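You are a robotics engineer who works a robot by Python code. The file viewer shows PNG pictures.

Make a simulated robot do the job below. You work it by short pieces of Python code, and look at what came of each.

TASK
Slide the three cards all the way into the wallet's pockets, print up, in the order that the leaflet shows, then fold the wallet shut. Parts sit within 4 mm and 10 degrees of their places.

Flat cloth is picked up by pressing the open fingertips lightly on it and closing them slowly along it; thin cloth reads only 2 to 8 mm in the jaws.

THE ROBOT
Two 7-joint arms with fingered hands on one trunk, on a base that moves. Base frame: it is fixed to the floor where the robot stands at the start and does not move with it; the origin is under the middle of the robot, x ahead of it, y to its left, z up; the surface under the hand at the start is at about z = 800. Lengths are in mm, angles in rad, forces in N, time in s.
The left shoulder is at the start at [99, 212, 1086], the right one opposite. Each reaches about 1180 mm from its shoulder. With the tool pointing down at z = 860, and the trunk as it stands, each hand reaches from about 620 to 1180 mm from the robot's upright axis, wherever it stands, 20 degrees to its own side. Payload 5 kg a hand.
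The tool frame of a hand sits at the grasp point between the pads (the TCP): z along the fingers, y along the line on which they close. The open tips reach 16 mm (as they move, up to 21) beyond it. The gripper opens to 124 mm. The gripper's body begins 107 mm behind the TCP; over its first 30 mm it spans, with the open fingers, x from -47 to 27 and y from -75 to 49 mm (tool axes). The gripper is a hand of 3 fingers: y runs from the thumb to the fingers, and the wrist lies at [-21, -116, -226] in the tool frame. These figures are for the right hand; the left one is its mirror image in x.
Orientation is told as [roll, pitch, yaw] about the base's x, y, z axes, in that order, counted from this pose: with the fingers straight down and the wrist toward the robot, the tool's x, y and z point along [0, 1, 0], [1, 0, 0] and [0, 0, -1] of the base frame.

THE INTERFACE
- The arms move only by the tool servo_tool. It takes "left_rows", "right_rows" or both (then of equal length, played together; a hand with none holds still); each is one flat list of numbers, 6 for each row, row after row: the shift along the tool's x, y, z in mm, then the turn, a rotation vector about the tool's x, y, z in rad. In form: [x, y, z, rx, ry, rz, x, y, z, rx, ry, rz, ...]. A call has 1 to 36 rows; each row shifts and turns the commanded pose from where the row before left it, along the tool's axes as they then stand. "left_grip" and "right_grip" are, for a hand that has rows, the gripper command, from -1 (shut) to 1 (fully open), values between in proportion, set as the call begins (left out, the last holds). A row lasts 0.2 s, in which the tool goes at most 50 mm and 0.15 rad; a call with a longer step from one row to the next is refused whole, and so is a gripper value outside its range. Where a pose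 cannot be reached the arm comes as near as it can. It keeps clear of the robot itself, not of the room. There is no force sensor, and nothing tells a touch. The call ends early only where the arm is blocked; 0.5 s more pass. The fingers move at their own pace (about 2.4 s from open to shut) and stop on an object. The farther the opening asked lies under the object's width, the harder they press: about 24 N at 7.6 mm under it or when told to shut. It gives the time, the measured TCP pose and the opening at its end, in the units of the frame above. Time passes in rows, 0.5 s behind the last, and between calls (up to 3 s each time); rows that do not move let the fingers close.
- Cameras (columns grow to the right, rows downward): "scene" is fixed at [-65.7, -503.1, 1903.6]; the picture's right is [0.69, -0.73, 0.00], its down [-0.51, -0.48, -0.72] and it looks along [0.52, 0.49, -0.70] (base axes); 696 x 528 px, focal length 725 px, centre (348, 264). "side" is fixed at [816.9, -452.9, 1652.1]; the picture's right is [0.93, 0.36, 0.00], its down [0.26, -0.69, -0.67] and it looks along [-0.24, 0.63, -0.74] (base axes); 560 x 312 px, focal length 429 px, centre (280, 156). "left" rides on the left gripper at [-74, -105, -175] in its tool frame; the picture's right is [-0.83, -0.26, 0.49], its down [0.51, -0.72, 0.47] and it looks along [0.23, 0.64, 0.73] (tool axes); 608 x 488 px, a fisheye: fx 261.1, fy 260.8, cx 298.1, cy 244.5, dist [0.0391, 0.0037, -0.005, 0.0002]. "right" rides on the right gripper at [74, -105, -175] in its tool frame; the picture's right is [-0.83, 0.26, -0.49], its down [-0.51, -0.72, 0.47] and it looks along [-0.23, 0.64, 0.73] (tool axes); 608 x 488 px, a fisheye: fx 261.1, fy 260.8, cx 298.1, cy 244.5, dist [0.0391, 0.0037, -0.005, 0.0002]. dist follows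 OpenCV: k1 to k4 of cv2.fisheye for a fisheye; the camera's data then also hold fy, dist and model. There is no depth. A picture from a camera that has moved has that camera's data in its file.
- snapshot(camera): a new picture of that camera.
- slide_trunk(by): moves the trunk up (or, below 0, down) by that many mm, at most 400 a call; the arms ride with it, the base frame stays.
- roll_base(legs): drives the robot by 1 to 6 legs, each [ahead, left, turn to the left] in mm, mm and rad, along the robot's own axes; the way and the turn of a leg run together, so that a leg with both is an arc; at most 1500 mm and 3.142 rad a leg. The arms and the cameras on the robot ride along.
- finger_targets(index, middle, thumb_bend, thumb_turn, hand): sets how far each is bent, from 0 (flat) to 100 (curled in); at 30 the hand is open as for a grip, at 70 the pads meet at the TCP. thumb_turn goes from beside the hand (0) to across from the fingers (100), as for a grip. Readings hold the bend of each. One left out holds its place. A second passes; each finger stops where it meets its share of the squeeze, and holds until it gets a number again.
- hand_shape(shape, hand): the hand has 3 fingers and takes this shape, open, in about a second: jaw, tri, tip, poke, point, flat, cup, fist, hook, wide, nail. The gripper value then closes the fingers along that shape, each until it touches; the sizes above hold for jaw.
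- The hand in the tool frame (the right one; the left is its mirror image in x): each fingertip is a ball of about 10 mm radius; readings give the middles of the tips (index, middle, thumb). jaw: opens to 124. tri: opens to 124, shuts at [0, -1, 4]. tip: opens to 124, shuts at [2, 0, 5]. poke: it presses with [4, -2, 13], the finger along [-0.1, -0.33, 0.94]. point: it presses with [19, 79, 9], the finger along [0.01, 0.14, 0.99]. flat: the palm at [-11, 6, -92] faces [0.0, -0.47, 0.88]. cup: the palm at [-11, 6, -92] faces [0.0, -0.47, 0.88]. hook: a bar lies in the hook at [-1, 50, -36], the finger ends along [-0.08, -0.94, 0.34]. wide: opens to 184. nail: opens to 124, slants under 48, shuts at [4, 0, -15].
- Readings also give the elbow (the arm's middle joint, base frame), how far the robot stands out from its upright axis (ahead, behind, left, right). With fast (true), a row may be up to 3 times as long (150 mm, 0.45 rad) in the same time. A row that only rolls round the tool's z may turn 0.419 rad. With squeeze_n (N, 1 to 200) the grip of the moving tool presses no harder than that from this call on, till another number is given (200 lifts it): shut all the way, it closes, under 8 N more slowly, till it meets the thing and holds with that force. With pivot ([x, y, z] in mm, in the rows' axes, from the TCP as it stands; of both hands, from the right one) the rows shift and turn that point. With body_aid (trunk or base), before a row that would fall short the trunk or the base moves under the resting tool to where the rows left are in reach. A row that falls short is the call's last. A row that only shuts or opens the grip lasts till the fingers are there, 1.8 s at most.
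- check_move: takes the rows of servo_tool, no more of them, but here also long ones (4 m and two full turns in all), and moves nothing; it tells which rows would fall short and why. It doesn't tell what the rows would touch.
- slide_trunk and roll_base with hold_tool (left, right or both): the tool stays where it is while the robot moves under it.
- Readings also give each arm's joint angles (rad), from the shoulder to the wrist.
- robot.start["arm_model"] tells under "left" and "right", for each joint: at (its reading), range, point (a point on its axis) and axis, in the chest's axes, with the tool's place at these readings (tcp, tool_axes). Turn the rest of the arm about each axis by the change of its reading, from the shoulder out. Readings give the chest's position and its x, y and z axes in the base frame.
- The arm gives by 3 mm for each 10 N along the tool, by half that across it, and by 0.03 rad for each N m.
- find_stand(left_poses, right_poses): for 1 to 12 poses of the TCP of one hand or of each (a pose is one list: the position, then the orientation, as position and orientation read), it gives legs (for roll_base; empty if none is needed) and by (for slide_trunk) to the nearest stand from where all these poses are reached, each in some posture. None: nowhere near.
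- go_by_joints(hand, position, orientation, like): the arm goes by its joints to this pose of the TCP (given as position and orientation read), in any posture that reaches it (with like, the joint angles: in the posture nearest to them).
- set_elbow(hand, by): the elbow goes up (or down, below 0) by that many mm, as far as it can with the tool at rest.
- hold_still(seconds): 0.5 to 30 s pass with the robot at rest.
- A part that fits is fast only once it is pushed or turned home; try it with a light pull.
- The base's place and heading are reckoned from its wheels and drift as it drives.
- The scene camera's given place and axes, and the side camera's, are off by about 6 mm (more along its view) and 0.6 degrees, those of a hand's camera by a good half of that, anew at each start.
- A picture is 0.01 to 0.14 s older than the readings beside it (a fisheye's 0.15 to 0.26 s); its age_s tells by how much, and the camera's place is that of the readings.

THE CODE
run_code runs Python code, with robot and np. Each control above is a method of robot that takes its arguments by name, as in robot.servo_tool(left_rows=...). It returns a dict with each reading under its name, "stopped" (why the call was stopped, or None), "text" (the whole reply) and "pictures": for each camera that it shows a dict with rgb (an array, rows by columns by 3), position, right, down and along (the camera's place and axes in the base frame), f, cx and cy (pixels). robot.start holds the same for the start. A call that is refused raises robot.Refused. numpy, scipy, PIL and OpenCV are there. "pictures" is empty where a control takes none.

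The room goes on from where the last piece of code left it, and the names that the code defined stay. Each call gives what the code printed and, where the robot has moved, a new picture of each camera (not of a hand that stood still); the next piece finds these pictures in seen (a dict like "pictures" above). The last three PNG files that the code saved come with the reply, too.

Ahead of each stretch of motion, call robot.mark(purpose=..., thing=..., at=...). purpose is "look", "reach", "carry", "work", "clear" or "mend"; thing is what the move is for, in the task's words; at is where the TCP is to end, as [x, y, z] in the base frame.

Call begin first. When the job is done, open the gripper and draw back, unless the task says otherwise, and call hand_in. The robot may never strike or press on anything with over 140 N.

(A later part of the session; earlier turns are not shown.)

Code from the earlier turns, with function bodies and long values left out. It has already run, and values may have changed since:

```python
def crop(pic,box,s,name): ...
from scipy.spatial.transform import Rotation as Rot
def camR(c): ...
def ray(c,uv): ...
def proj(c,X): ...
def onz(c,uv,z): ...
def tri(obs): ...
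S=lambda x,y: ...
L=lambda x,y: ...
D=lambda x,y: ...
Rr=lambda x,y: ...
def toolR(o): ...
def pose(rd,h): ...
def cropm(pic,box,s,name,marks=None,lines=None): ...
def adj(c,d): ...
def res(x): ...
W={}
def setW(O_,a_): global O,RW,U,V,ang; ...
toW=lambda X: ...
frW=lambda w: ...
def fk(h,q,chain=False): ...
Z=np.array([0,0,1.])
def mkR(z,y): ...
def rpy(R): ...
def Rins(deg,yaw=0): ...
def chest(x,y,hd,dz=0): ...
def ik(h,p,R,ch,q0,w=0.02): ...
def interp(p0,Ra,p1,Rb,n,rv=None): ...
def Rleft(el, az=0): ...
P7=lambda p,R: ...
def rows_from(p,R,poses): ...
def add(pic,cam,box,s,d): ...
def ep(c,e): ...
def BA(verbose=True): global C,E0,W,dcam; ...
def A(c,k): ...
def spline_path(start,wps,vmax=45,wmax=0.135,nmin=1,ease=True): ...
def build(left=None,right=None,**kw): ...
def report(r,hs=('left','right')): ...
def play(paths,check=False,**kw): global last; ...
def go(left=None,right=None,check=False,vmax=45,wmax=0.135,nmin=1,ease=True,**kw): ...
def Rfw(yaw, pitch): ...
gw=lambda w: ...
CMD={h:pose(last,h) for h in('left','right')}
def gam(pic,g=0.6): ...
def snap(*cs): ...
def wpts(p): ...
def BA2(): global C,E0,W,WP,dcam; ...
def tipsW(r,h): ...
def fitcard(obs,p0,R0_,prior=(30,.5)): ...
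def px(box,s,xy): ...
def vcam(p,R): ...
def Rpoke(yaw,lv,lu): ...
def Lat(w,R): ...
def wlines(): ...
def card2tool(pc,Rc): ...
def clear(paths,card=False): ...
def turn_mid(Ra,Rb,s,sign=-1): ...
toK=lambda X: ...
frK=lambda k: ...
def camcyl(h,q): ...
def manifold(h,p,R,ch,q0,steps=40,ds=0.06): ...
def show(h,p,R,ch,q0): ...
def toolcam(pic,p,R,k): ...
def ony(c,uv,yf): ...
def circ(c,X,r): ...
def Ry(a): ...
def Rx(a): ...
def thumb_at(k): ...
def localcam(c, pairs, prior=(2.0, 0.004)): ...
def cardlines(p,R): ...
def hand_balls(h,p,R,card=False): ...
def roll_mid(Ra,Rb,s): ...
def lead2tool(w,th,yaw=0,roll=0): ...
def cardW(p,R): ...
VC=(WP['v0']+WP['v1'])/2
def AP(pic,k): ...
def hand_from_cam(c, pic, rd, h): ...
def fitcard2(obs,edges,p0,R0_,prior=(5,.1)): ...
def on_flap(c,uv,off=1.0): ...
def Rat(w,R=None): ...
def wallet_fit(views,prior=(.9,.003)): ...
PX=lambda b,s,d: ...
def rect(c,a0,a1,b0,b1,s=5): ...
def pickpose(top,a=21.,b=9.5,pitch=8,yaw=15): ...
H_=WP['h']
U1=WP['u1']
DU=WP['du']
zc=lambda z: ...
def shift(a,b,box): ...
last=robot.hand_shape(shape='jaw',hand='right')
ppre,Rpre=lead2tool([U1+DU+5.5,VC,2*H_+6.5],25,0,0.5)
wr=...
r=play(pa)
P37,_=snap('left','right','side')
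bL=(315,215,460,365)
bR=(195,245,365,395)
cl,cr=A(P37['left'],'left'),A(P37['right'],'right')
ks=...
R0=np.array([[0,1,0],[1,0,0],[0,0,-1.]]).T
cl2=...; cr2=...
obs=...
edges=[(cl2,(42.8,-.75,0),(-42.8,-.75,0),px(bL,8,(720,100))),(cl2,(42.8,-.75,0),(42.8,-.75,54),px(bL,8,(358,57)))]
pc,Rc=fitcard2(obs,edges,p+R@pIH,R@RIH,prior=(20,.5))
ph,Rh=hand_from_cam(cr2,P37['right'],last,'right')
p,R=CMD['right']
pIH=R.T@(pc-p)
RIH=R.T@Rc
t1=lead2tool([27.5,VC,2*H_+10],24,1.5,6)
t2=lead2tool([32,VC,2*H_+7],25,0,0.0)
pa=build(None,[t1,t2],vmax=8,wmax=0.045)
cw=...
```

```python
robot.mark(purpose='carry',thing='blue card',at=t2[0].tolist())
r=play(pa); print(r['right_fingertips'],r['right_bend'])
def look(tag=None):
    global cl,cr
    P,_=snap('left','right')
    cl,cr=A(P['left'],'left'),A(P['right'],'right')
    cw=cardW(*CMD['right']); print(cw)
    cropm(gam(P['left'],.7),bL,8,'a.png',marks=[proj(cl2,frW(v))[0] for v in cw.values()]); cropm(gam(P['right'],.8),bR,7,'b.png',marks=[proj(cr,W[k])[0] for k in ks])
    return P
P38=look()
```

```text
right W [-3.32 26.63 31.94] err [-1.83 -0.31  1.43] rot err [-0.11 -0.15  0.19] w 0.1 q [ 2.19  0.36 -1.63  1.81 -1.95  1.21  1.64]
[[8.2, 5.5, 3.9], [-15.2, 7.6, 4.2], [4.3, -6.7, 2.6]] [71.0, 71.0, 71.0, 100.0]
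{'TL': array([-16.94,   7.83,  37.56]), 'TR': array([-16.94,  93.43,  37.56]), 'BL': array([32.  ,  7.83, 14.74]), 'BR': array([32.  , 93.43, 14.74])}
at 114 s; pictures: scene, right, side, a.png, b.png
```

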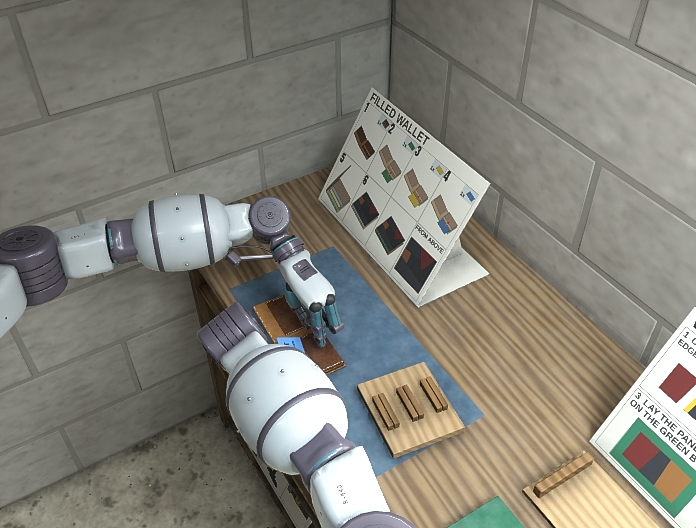

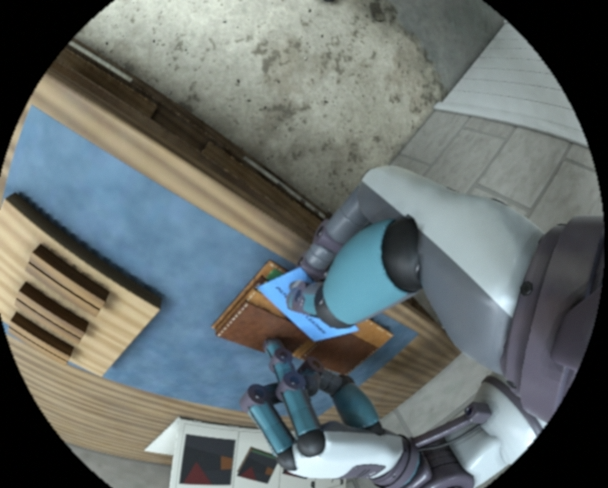

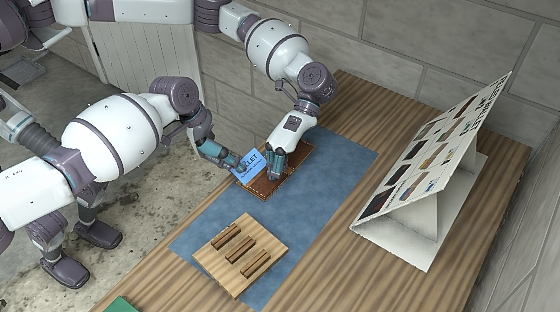

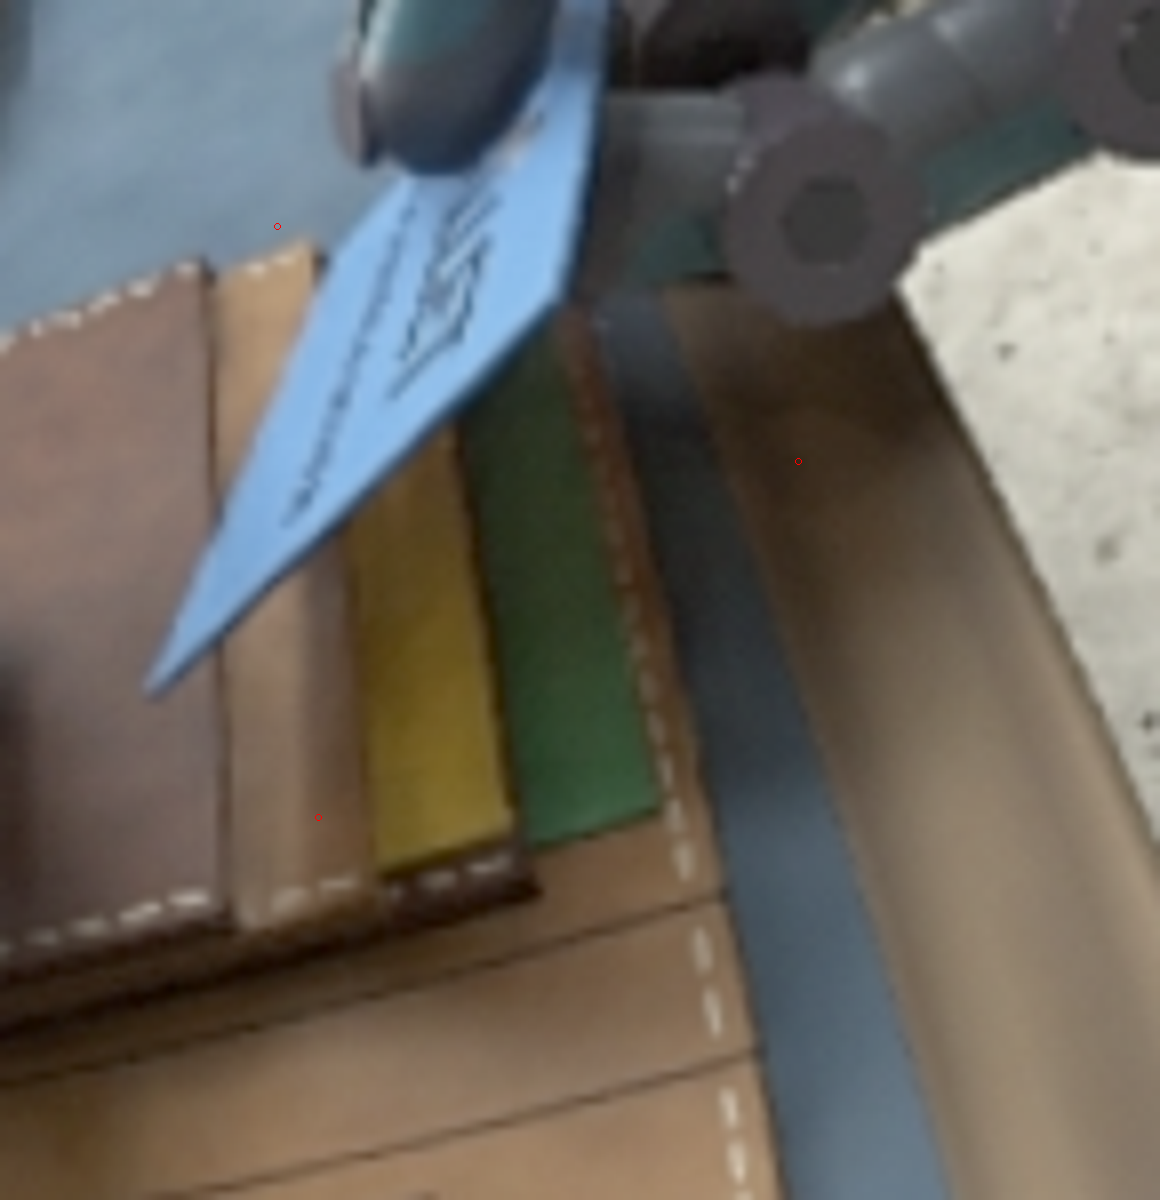

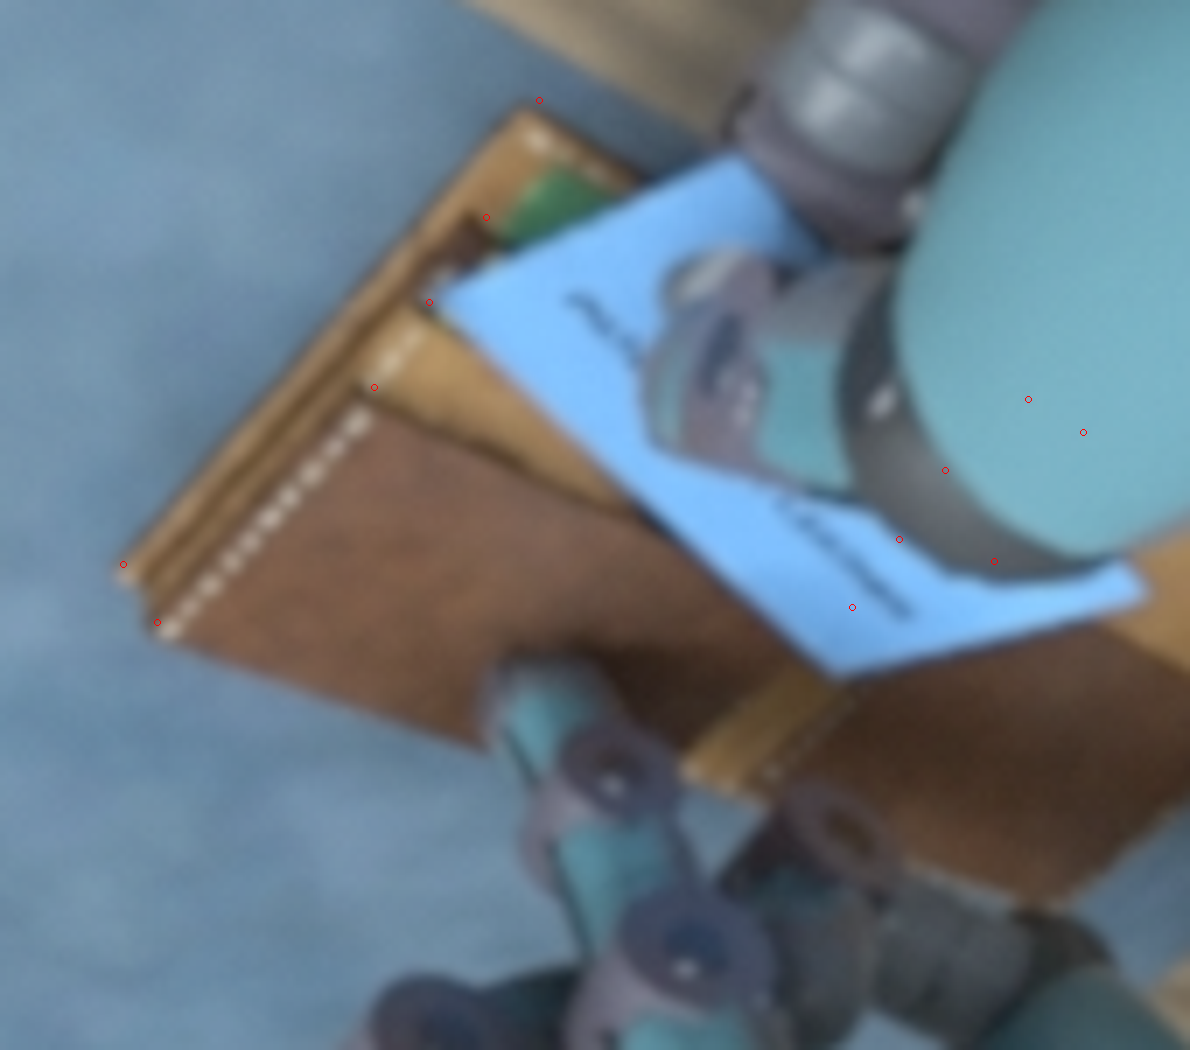

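```python
cl2,cr2=wallet_fit([(cl,PX(bL,8,{'top pocket near R':(201,252),'mid pocket near R':(311,238),'top pocket near L':(226,910),'mid pocket near L':(376,890),'low pocket near L':(532,868),'hinge1 near':(724,893),'hinge2 near':(759,1050)})),
 (cr,PX(bR,7,{'base near R':(528,103),'base far R':(113,573),'top pocket far R':(145,630),'top pocket near R':(357,388),'mid pocket near R':(413,300),'low pocket near R':(472,212)}))])
for nm,a,b in(('BL',(322,268),(432,294)),('BR',(143,688),(837,681)),('TR',(556,297),(1154,600))):
    X,e=tri([(cl2,px(bL,8,a)),(cr2,px(bR,7,b))]); print(nm,toW(X),e)
obs=[(cr2,(42.8,-.75,0),px(bR,7,(738,150))),(cr2,(42.8,-.75,54),px(bR,7,(432,294))),(cr2,(-42.8,-.75,54),px(bR,7,(837,681))),(cr2,(-42.8,-.75,0),px(bR,7,(1154,600))),
     (cl2,(42.8,-.75,54),px(bL,8,(322,268))),(cl2,(-42.8,-.75,54),px(bL,8,(143,688))),(cl2,(-42.8,-.75,0),px(bL,8,(556,297)))]
edges=[(cl2,(42.8,-.75,0),(-42.8,-.75,0),px(bL,8,(600,40)))]
p,R=CMD['right']
pc,Rc=fitcard2(obs,edges,p+R@pIH,R@RIH,prior=(20,.5))
ph,Rh=hand_from_cam(cr2,P38['right'],last,'right')
print('in hand',Rh.T@(pc-ph),Rot.from_matrix(Rh.T@Rc).as_rotvec(degrees=True))
print('tips in card',(ph+np.array(last['right_fingertips'])@Rh.T-pc)@Rc, last['right_bend'])
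print('tips W',toW(ph+np.array(last['right_fingertips'])@Rh.T))
Pq,rq=snap('left','right'); print({k:v for k,v in rq.items() if k not in('pictures',)})
print(np.abs(Pq['left']['rgb'].astype(int)-P38['left']['rgb'])[215:365,315:460].mean())
cropm(gam(Pq['left'],.7),(330,150,500,340),6,'a.png'); cropm(seen['side'],(190,120,300,205),10,'b.png')
```

```text
wallet moved [ 1.05 -0.21  0.  ] 0.65 rms 0.95
BL [28.13  6.32  4.69] [0.44 0.44]
BR [41.22 86.73 30.28] [0.7 0.7]
TR [-5.63 88.21 55.83] [0.06 0.06]
res px [-0.1  0.1  0.1  0.6  0.1 -0.4 -0.4 -0.4  0.5 -0.4 -1.6  1.  -0.1 -0.5  0.6]
{'TL': array([-20.31,   7.33,  29.69]), 'TR': array([-6.33, 88.08, 54.4 ]), 'BL': array([27.18,  6.97,  3.99]), 'BR': array([41.16, 87.73, 28.7 ])} slope 28.4
in hand [-22.23  -0.55  -7.54] [ 8.47 15.31  8.28]
tips in card [[27.14  4.08 18.45]
 [ 5.07  9.04 12.09]
 [21.78 -7.6  17.68]] [71.0, 71.0, 71.0, 100.0]
tips W [[-3.01 23.08 22.66]
 [-7.22 45.59 27.93]
 [ 2.41 24.28 34.28]]
{'stopped': None, 'text': 'taken', 'taken': ''}
7.281777777777778
at 114 s; pictures: a.png, b.png
```

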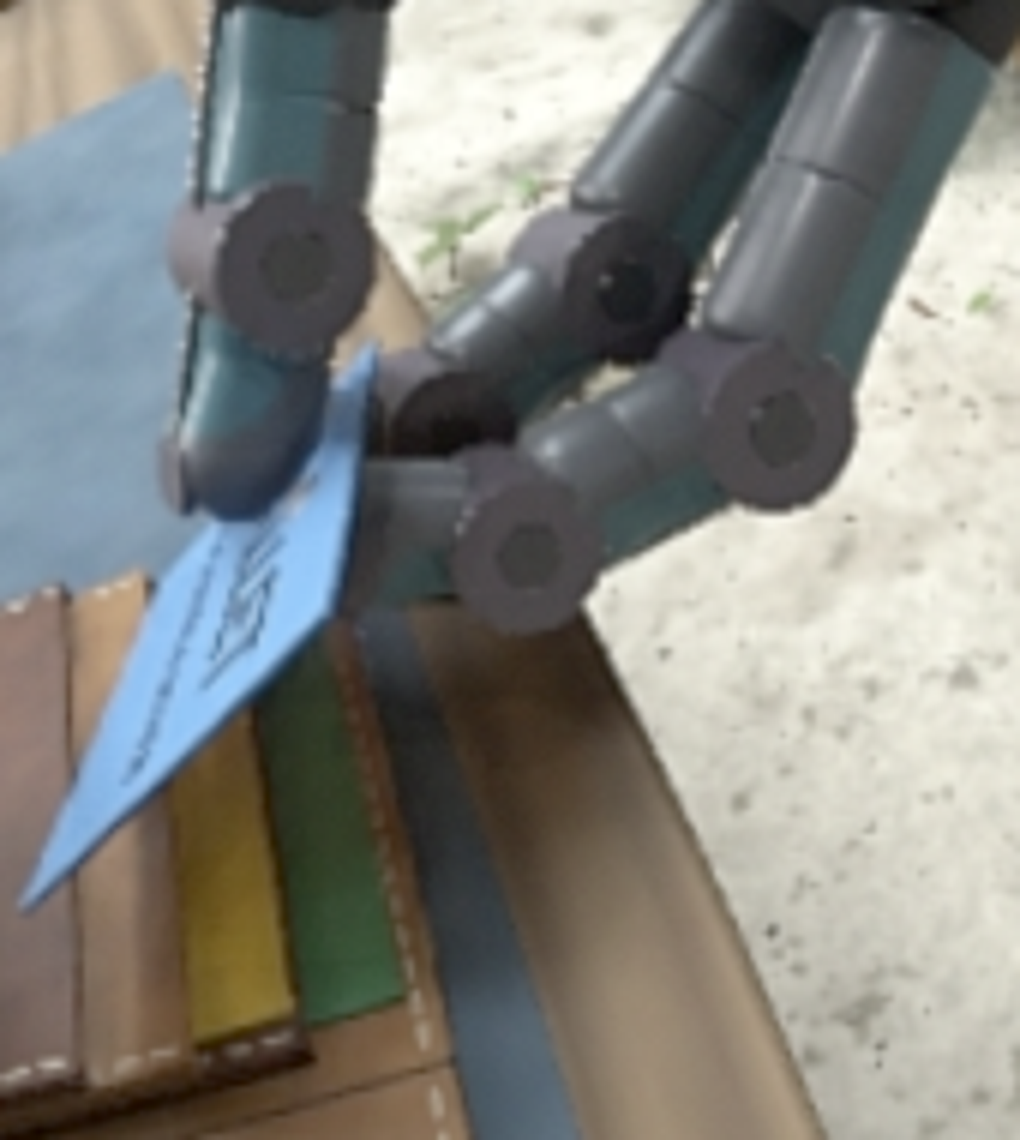

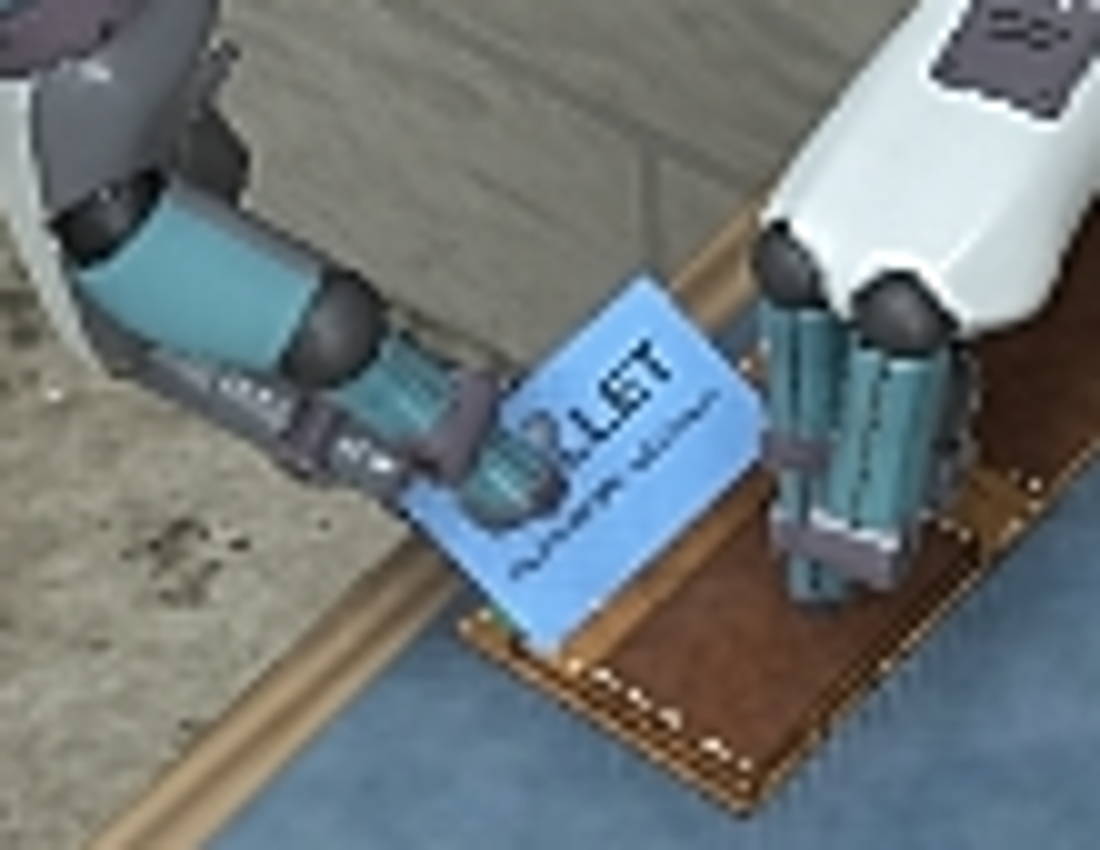

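```python
d=np.abs(Pq['left']['rgb'].astype(int)-P38['left']['rgb']).mean(2)
print('card',d[230:290,340:385].mean(),'wallet',d[330:380,330:400].mean(),'floor',d[280:380,470:520].mean())
p,R=CMD['right']; pIH=R.T@(pc-p); RIH=R.T@Rc
t0=(p-U*3+Z*1.0,R)
t1=lead2tool([29,VC-1,2*H_+9],26,-3,-7); t2=lead2tool([34,VC,2*H_+2.5],25,0,0.0)
pa=build(None,[t0,t1,t2],vmax=6,wmax=0.05); print(len(pa['right'])); clear(pa,True)
for p_,R_ in pa['right']: cw=cardW(p_,R_); print(cw['BL'],cw['BR'])
play(pa,check=True)
```

```text
card 9.632962962962964 wallet 6.859714285714285 floor 14.171133333333334
10
hand-hand, left low, right low, over cards [(18, 8, 3, None), (20, 8, 4, None), (22, 8, 6, None), (24, 8, 8, None), (26, 8, 8, None), (28, 8, 7, None), (29, 8, 6, None), (30, 8, 3, None), (31, 8, 2, None), (31, 8, 1, None)]
[25.59  6.94  4.48] [39.57 87.7  29.19]
[24.36  7.04  5.73] [37.43 88.33 29.13]
[24.84  7.16  7.37] [35.81 89.59 27.68]
[25.4   7.23  8.86] [34.26 90.62 26.03]
[26.02  7.24 10.21] [32.79 91.42 24.18]
[26.69  7.21 11.42] [31.37 92.01 22.15]
[28.02  7.14 11.96] [31.08 92.38 19.15]
[30.72  7.42 11.37] [32.24 92.93 14.97]
[33.    7.71 10.6 ] [33.46 93.3  11.68]
[34.    7.83 10.24] [34.   93.43 10.24]
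10 every row is in reach
right fingertips at the last pose, as now bent (base frame): [[483.0, 168.0, 825.0], [483.0, 191.0, 824.0], [490.0, 172.0, 836.0]]
at 114 s; pictures: scene, side
```

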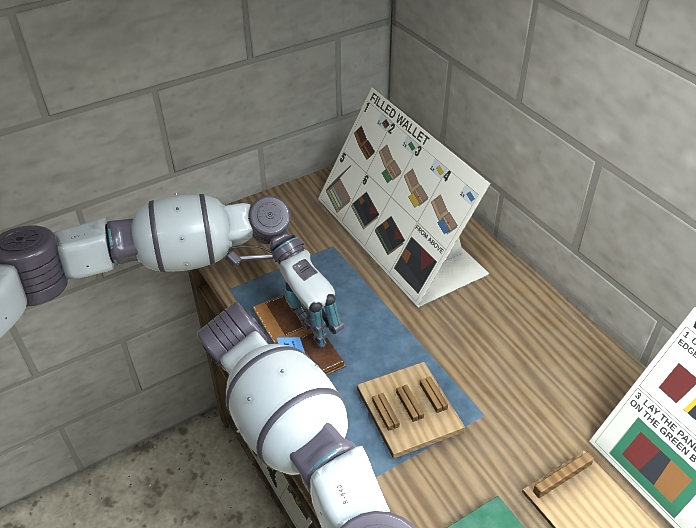

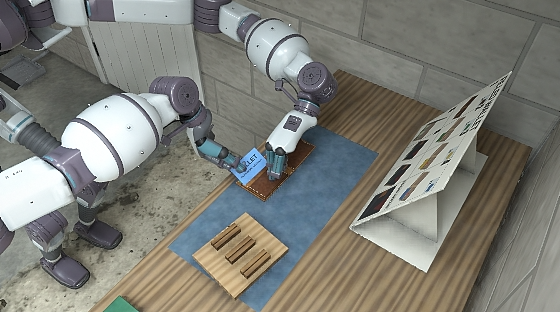

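```python
t1=lead2tool([29,VC-1,2*H_+9],27,-3,-7); t2=lead2tool([34,VC,2*H_+2.8],27,0,0.0)
pa=build(None,[t0,t1,t2],vmax=6,wmax=0.05); clear(pa,True)
robot.mark(purpose='mend',thing='blue card',at=t2[0].tolist())
r=play(pa); print(r['right_fingertips'],r['right_bend'])
P39=look()
```

```text
hand-hand, left low, right low, over cards [(18, 8, 3, None), (20, 8, 4, None), (22, 8, 6, None), (24, 8, 8, None), (26, 8, 9, None), (28, 8, 8, None), (29, 8, 8, None), (30, 8, 6, None), (31, 8, 5, None), (31, 8, 4, None)]
right W [-0.76 30.16 30.94] err [-0.69  0.01  1.07] rot err [ 0.13 -0.37 -0.29] w 0.1 q [ 2.26  0.26 -1.7   1.71 -1.84  1.37  1.4 ]
[[15.9, 2.8, 3.5], [-15.0, 8.6, 3.4], [3.1, -9.5, 3.5]] [71.0, 71.0, 70.0, 100.0]
{'TL': array([-14.11,   7.83,  35.06]), 'TR': array([-14.11,  93.43,  35.06]), 'BL': array([34.  ,  7.83, 10.54]), 'BR': array([34.  , 93.43, 10.54])}
at 116 s; pictures: scene, right, side, a.png, b.png
```

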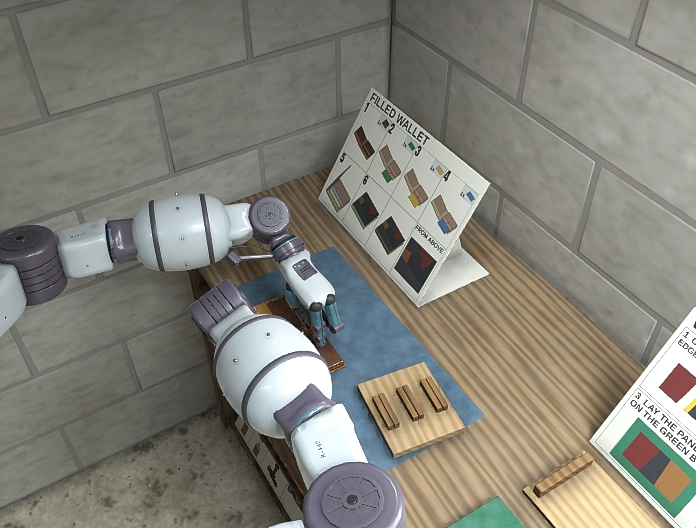

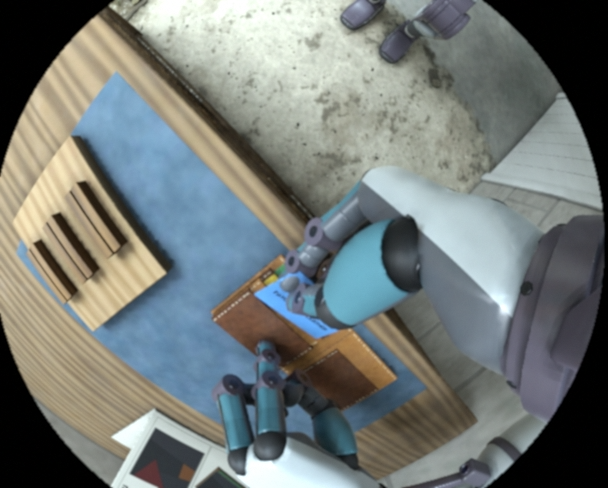

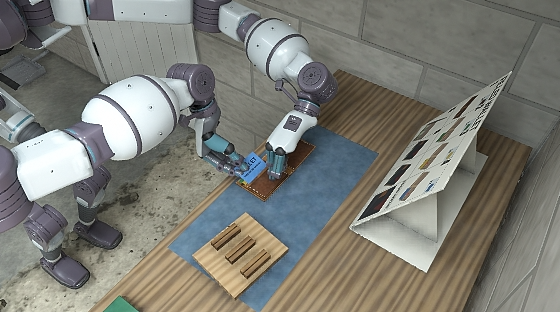

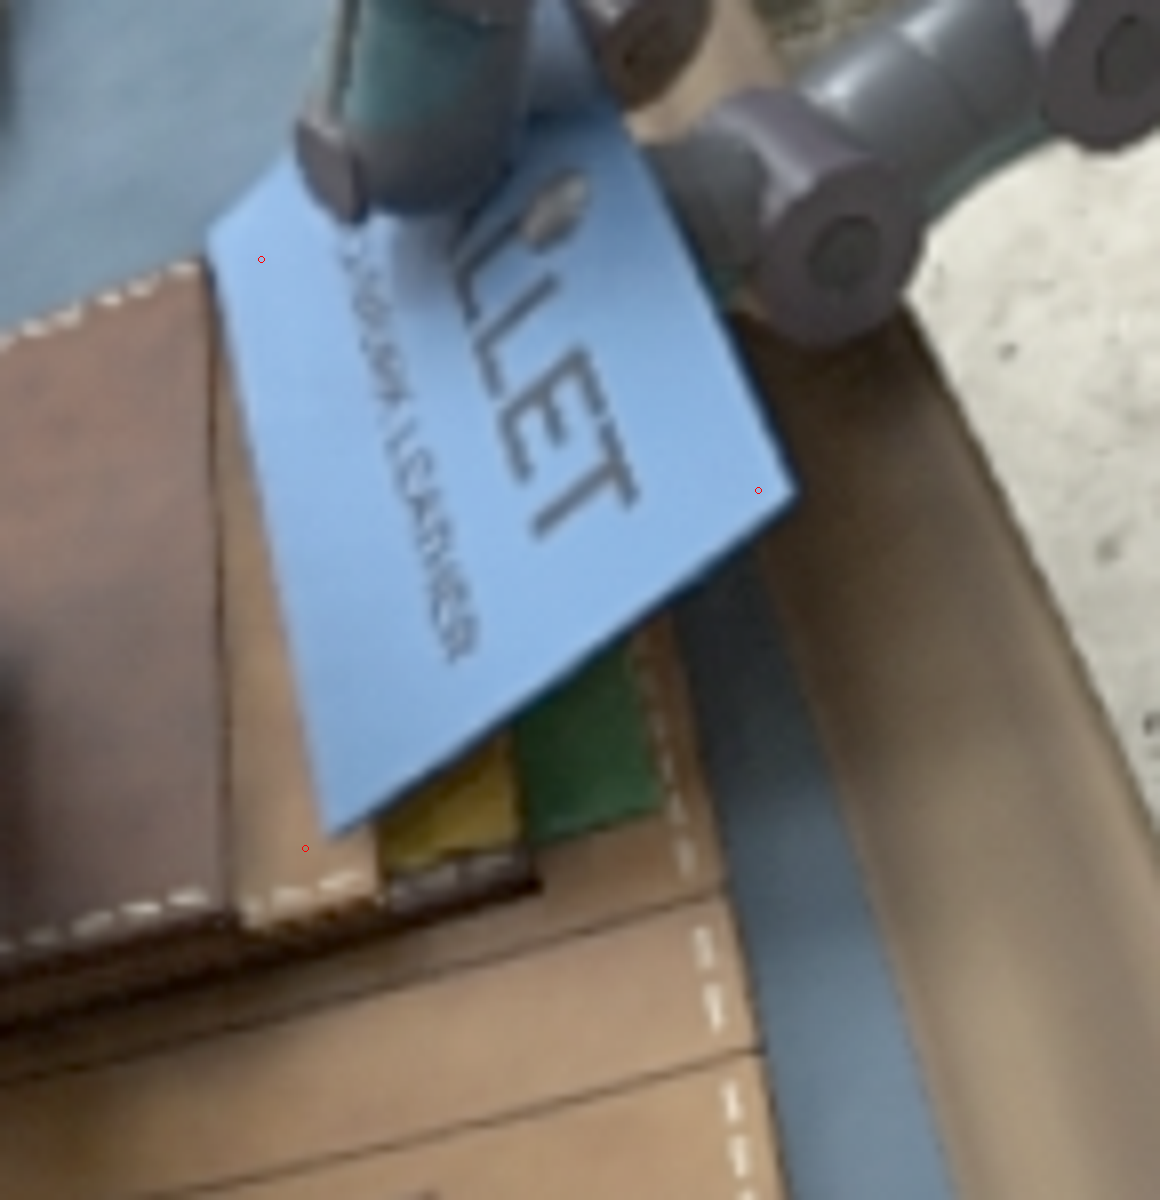

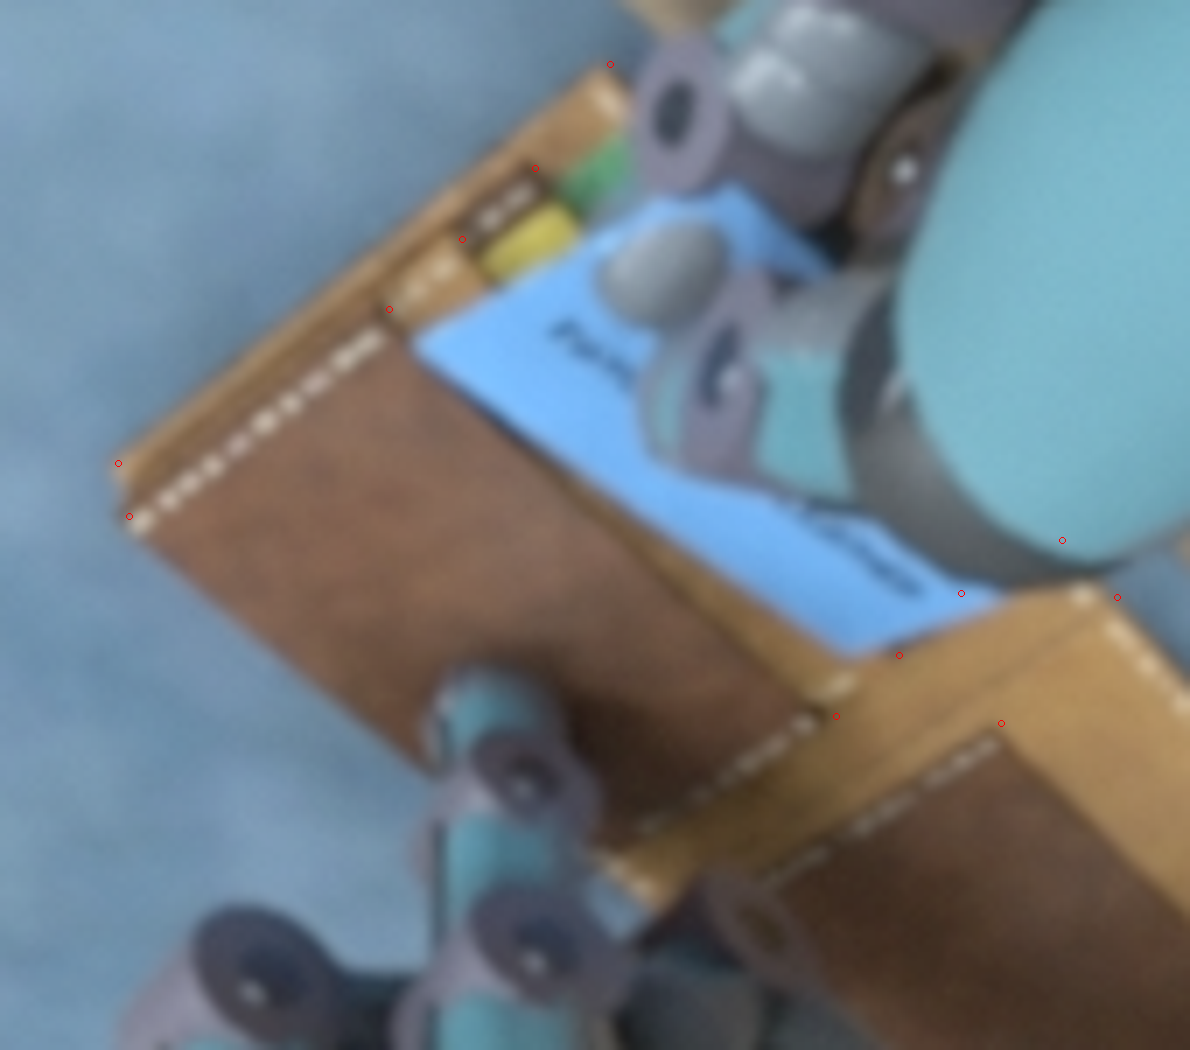

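```python
cl2,cr2=wallet_fit([(cl,PX(bL,8,{'top pocket near R':(201,252),'top pocket near L':(226,908),'mid pocket near L':(376,888),'low pocket near L':(533,868),'hinge1 near':(724,891),'hinge2 near':(759,1048)})),
 (cr,PX(bR,7,{'base near R':(606,64),'base far R':(111,468),'top pocket far R':(119,521),'top pocket near R':(378,309),'mid pocket near R':(453,236),'low pocket near R':(528,166),'flap pocket':(998,728),'top pocket near L':(826,720)}))])
for nm,a,b in(('BL',(205,236),(408,345)),('BR',(328,836),(850,660))):
    X,e=tri([(cl2,px(bL,8,a)),(cr2,px(bR,7,b))]); print(nm,toW(X),e)
obs=[(cr2,(42.8,-.75,0),px(bR,7,(735,181))),(cr2,(42.8,-.75,54),px(bR,7,(408,345))),(cr2,(-42.8,-.75,54),px(bR,7,(850,660))),
     (cl2,(42.8,-.75,54),px(bL,8,(205,236))),(cl2,(-42.8,-.75,54),px(bL,8,(328,836))),(cl2,(-42.8,-.75,0),px(bL,8,(798,490)))]
edges=[(cl2,(42.8,-.75,0),(-42.8,-.75,0),px(bL,8,(625,125))),(cl2,(42.8,-.75,0),(42.8,-.75,54),px(bL,8,(292,152))),(cr2,(-42.8,-.75,0),(-42.8,-.75,54),px(bR,7,(1010,597)))]
def refit(obs,edges,P):
    global pc,Rc,ph,Rh
    p,R=CMD['right']
    pc,Rc=fitcard2(obs,edges,p+R@pIH,R@RIH,prior=(20,.5))
    ph,Rh=hand_from_cam(cr2,P['right'],last,'right')
    print('in hand',Rh.T@(pc-ph),Rot.from_matrix(Rh.T@Rc).as_rotvec(degrees=True))
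    print('tips in card',(ph+np.array(last['right_fingertips'])@Rh.T-pc)@Rc, last['right_bend'])
    print('tips W',toW(ph+np.array(last['right_fingertips'])@Rh.T))
refit(obs,edges,P39)
print(last['text'])
```

```text
wallet moved [0.66 0.18 0.  ] 0.11 rms 0.79
BL [39.07  7.53 16.68] [0.58 0.58]
BR [32.48 92.06  9.54] [0.29 0.29]
res px [-2.2 -0.7  1.  -0.4  0.5 -0.2 -0.3 -0.3 -0.   1.3 -0.2  0.2  0.2 -0.8  1.4]
{'TL': array([-11.26,   6.22,  37.9 ]), 'TR': array([-17.33,  91.21,  29.71]), 'BL': array([37.95,  7.6 , 15.72]), 'BR': array([31.88, 92.59,  7.53])} slope 24.3
in hand [-20.58   0.56  -8.35] [10.14 14.2   0.75]
tips in card [[32.56  4.62 19.86]
 [ 2.83 10.03 11.19]
 [19.73 -7.61 18.85]] [71.0, 71.0, 70.0, 100.0]
tips W [[ 4.55 16.45 25.26]
 [-7.66 45.11 21.07]
 [ 7.67 30.59 35.53]]
time_s: 116.1
left_position: [569.1, 185.4, 825.8]
left_orientation: [-0.041, -0.348, -1.645]
left_width: 0.0
left_shape: poke
left_bend: [71.0, 93.0, 100.0, 100.0]
left_fingertips: [[-4.7, 0.6, 4.2], [12.6, -4.5, -55.9], [-8.1, -3.8, -49.9]]
left_joint angles: [1.993, 0.707, -1.398, 1.182, 2.365, -1.183, -1.29]
left_elbow: [222.6, 571.1, 1015.1]
right_position: [484.2, 176.0, 834.7]
right_orientation: [-0.028, 0.959, 3.119]
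right_width: 0.1
right_shape: jaw
right_bend: [71.0, 71.0, 70.0, 100.0]
right_fingertips: [[15.9, 2.8, 3.5], [-15.0, 8.6, 3.4], [3.1, -9.5, 3.5]]
right_joint angles: [2.258, 0.257, -1.7, 1.709, -1.84, 1.37, 1.398]
right_elbow: [232.9, -229.3, 1106.4]
right joints allow a turn about the tool's z of: [1.92, -2.967]
trunk travel left (down, up): [-275.0, 289.0]
robot x, y, heading: [-302.0, 126.2, -0.095]
stands out: [945.0, 297.0, 579.0, 369.0]
chest position: [-220.4, 117.2, 1099.6]
chest axes: [[0.8045, -0.0792, -0.5887], [0.0979, 0.9952, -0.0001], [0.5859, -0.0576, 0.8084]]
at 116 s; pictures: none, as the robot has not moved
```

```python
p,R=CMD['right']; pIH=R.T@(pc-p); RIH=R.T@Rc
t2=lead2tool([35,VC,2*H_+0.2],25.5,0,0.0)
pa=build(None,[t2],vmax=3,wmax=0.03,nmin=5); clear(pa,True)
for p_,R_ in pa['right']: cw=cardW(p_,R_); print(cw['BL'],cw['BR'])
robot.mark(purpose='mend',thing='blue card',at=t2[0].tolist())
r=play(pa,squeeze_n=8); print(r['right_fingertips'],r['right_bend'])
P40=look()
```

```text
hand-hand, left low, right low, over cards [(34, 8, 4, None), (33, 8, 3, None), (33, 8, 3, None), (32, 8, 2, None), (32, 8, 1, None), (32, 8, 1, None)]
[37.69  7.6  15.01] [32.16 92.7   7.57]
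[37.09  7.62 13.42] [32.8  92.92  7.67]
[36.49  7.66 11.84] [33.43 93.11  7.75]
[35.89  7.71 10.25] [34.07 93.26  7.84]
[35.28  7.79  8.66] [34.71 93.38  7.91]
[35.    7.83  7.94] [35.   93.43  7.94]
right W [-4.12 31.27 26.04] err [-2.42 -0.26  0.88] rot err [-0.13 -0.03  0.22] w 0.1 q [ 2.23  0.28 -1.67  1.72 -1.85  1.32  1.48]
[[7.7, 6.0, 4.8], [-15.5, 9.2, 4.3], [-0.5, -9.2, 3.2]] [71.0, 70.0, 70.0, 100.0]
{'TL': array([-13.74,   7.83,  31.19]), 'TR': array([-13.74,  93.43,  31.19]), 'BL': array([35.  ,  7.83,  7.94]), 'BR': array([35.  , 93.43,  7.94])}
at 118 s; pictures: scene, right, side, a.png, b.png
```

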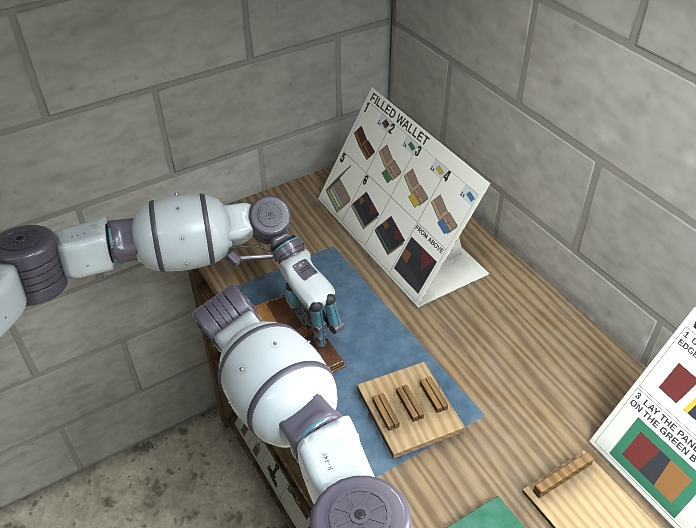

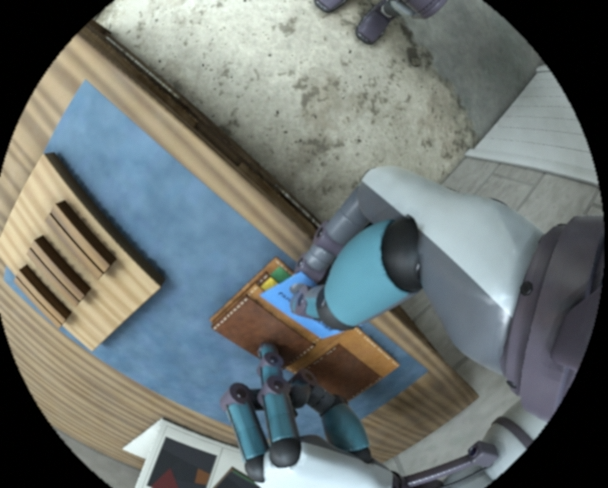

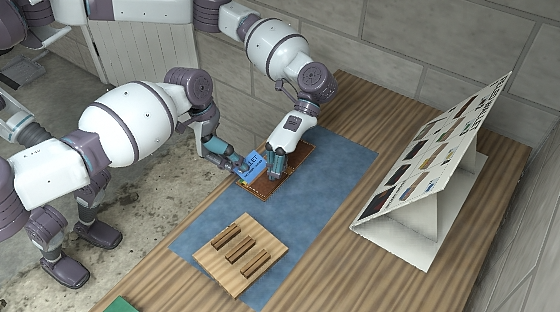

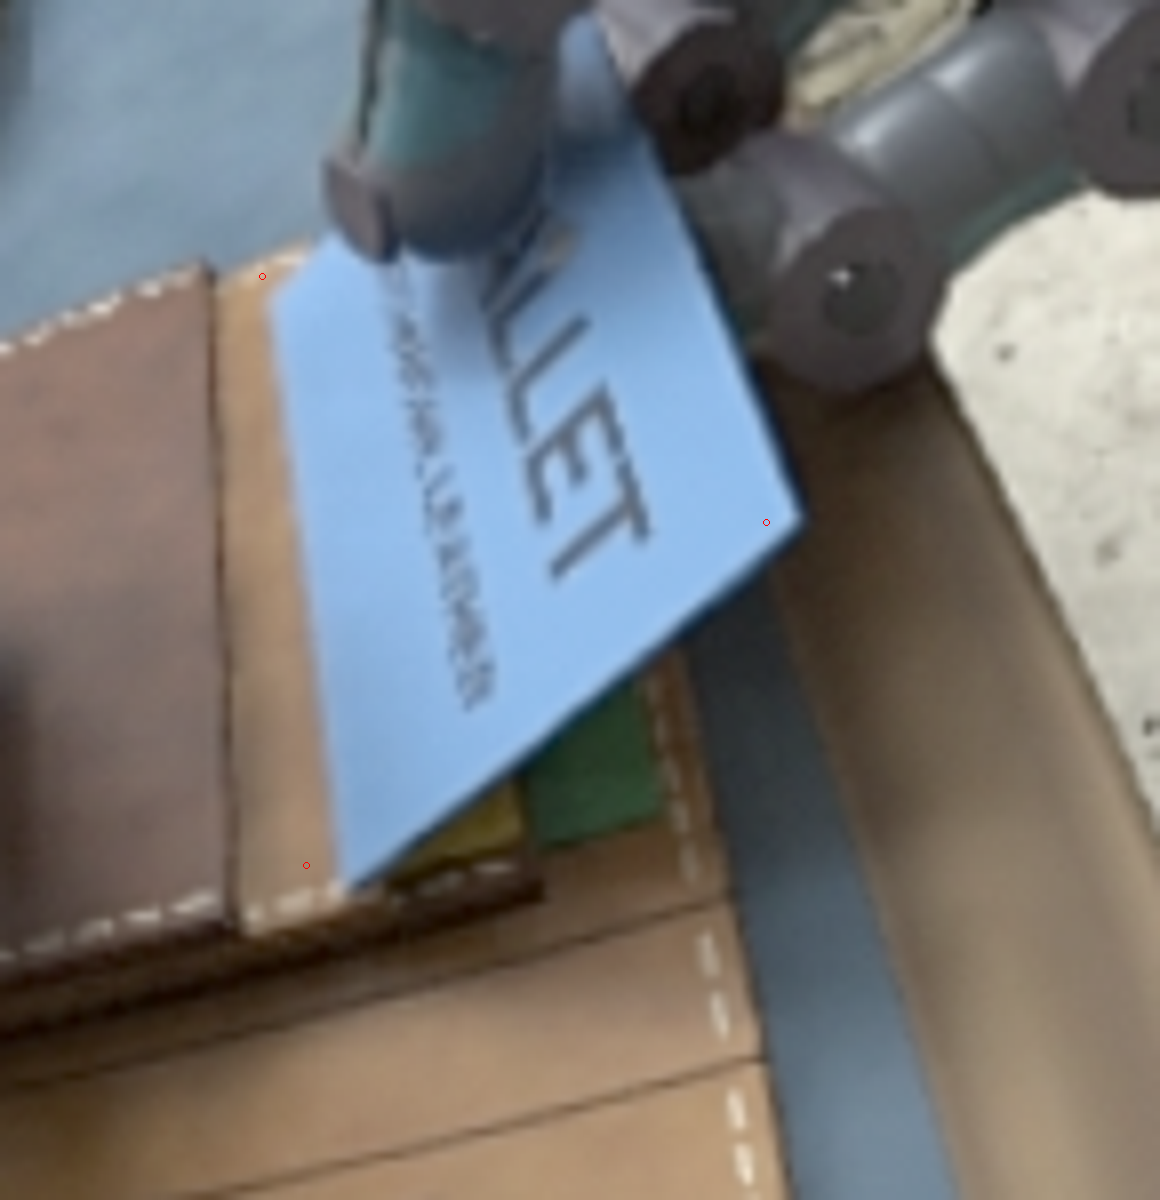

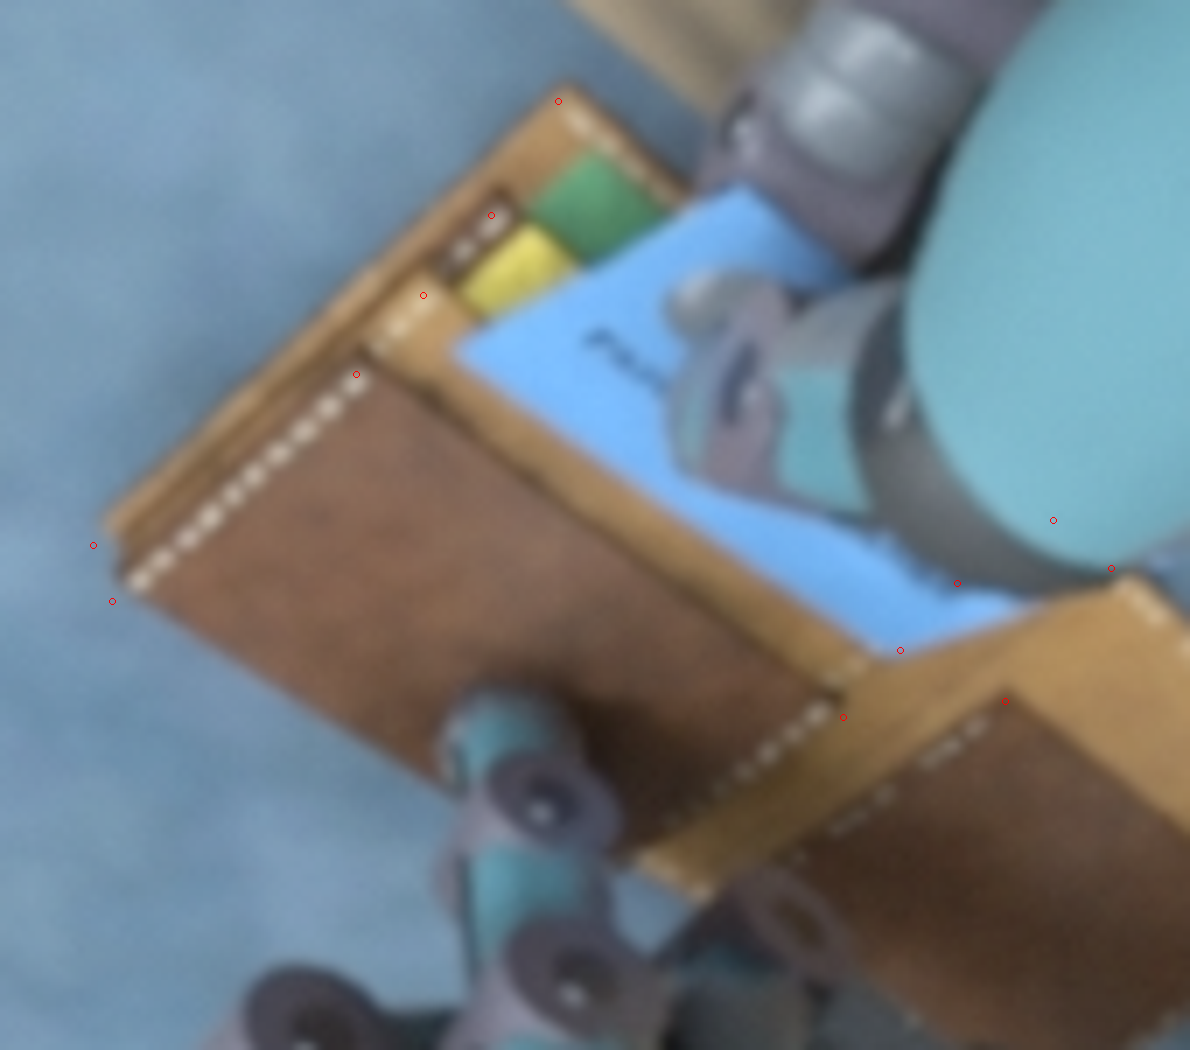

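```python
cl2,cr2=wallet_fit([(cl,PX(bL,8,{'top pocket near R':(205,255),'top pocket near L':(231,914),'hinge1 near':(730,896),'hinge2 near':(765,1054)})),
 (cr,PX(bR,7,{'base near R':(568,81),'base far R':(101,522),'top pocket far R':(116,579),'top pocket near R':(360,348),'mid pocket near R':(427,270),'low pocket near R':(499,186),'flap pocket':(1006,680),'top pocket near L':(843,698)}))])
for nm,a,b in(('BL',(268,300),(450,352)),('BR',(341,891),(888,661))):
    X,e=tri([(cl2,px(bL,8,a)),(cr2,px(bR,7,b))]); print(nm,toW(X),e)
obs=[(cr2,(42.8,-.75,0),px(bR,7,(745,183))),(cr2,(42.8,-.75,54),px(bR,7,(450,352))),(cr2,(-42.8,-.75,54),px(bR,7,(888,661))),
     (cl2,(42.8,-.75,54),px(bL,8,(268,300))),(cl2,(-42.8,-.75,54),px(bL,8,(341,891))),(cl2,(-42.8,-.75,0),px(bL,8,(805,516)))]
edges=[(cl2,(42.8,-.75,0),(-42.8,-.75,0),px(bL,8,(662,170))),(cr2,(-42.8,-.75,0),(-42.8,-.75,54),px(bR,7,(1040,606)))]
refit(obs,edges,P40)
print('on floor', [toW(onz(c,px(b,s,xy),zc(2*H_+1.35))) for c,b,s,xy in((cl2,bL,8,(268,300)),(cl2,bL,8,(341,891)),(cr2,bR,7,(450,352)),(cr2,bR,7,(888,661)))])
```

```text
wallet moved [-0.48  0.73  0.  ] -0.09 rms 0.86
BL [34.91 13.07  9.05] [0.24 0.24]
BR [32.08 98.28 10.51] [0.69 0.69]
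res px [-0.2  0.   0.1 -0.3  0.7 -0.6 -0.3 -0.2 -0.6  0.3 -0.1  0.   0.3  0.1]
{'TL': array([-14.1 ,  10.89,  31.89]), 'TR': array([-17.11,  96.43,  33.14]), 'BL': array([34.18, 12.95,  7.8 ]), 'BR': array([31.17, 98.48,  9.05])} slope 26.5
in hand [-24.3    2.53  -8.07] [ 9.29 12.54  0.89]
tips in card [[28.58  5.58 18.8 ]
 [ 6.15  8.6  12.77]
 [20.42 -9.7  17.89]] [71.0, 70.0, 70.0, 100.0]
tips W [[ 0.06 25.8  19.39]
 [-7.47 47.98 19.7 ]
 [ 5.77 33.96 33.59]]
on floor [array([34.63, 13.27,  9.09]), array([31.86, 97.45,  9.09]), array([35.15, 13.08,  9.09]), array([33.48, 99.74,  9.09])]
at 118 s; pictures: none, as the robot has not moved
```

```python
p,R=CMD['right']; pIH=R.T@(pc-p); RIH=R.T@Rc
t1=lead2tool([34.5,VC+2.3,2*H_+1.6],26.5,1,0); t2=lead2tool([38,VC,2*H_+0.1],26,0,0.2)
pa=build(None,[t1,t2],vmax=3,wmax=0.03,nmin=5); clear(pa,True)
for p_,R_ in pa['right']: cw=cardW(p_,R_); print(cw['BL'],cw['BR'])
robot.mark(purpose='carry',thing='blue card',at=t2[0].tolist())
r=play(pa); print(r['right_fingertips'],r['right_bend'])
P41=look()
```

```text
hand-hand, left low, right low, over cards [(34, 8, 1, None), (33, 8, 2, None), (31, 8, 2, None), (30, 8, 1, None), (30, 8, 0, None)]
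[34.39 12.22  8.36] [31.74 97.77  9.32]
[35.1  10.44  9.28] [33.42 96.02  9.44]
[36.27  8.99  9.22] [35.41 94.59  9.09]
[37.49  8.1   8.46] [37.26 93.7   8.21]
[38.    7.83  7.99] [38.   93.43  7.69]
right W [ 3.36 26.39 26.44] err [ 0.23 -0.75  1.74] rot err [-0.06 -0.21 -0.02] w 0.1 q [ 2.23  0.27 -1.68  1.71 -1.87  1.34  1.51]
[[7.7, 6.0, 4.8], [-15.5, 9.2, 4.3], [-0.1, -9.7, 4.0]] [70.0, 70.0, 70.0, 100.0]
{'TL': array([-10.53,   7.91,  31.66]), 'TR': array([-10.53,  93.51,  31.36]), 'BL': array([38.  ,  7.83,  7.99]), 'BR': array([38.  , 93.43,  7.69])}
at 119 s; pictures: scene, right, side, a.png, b.png
```

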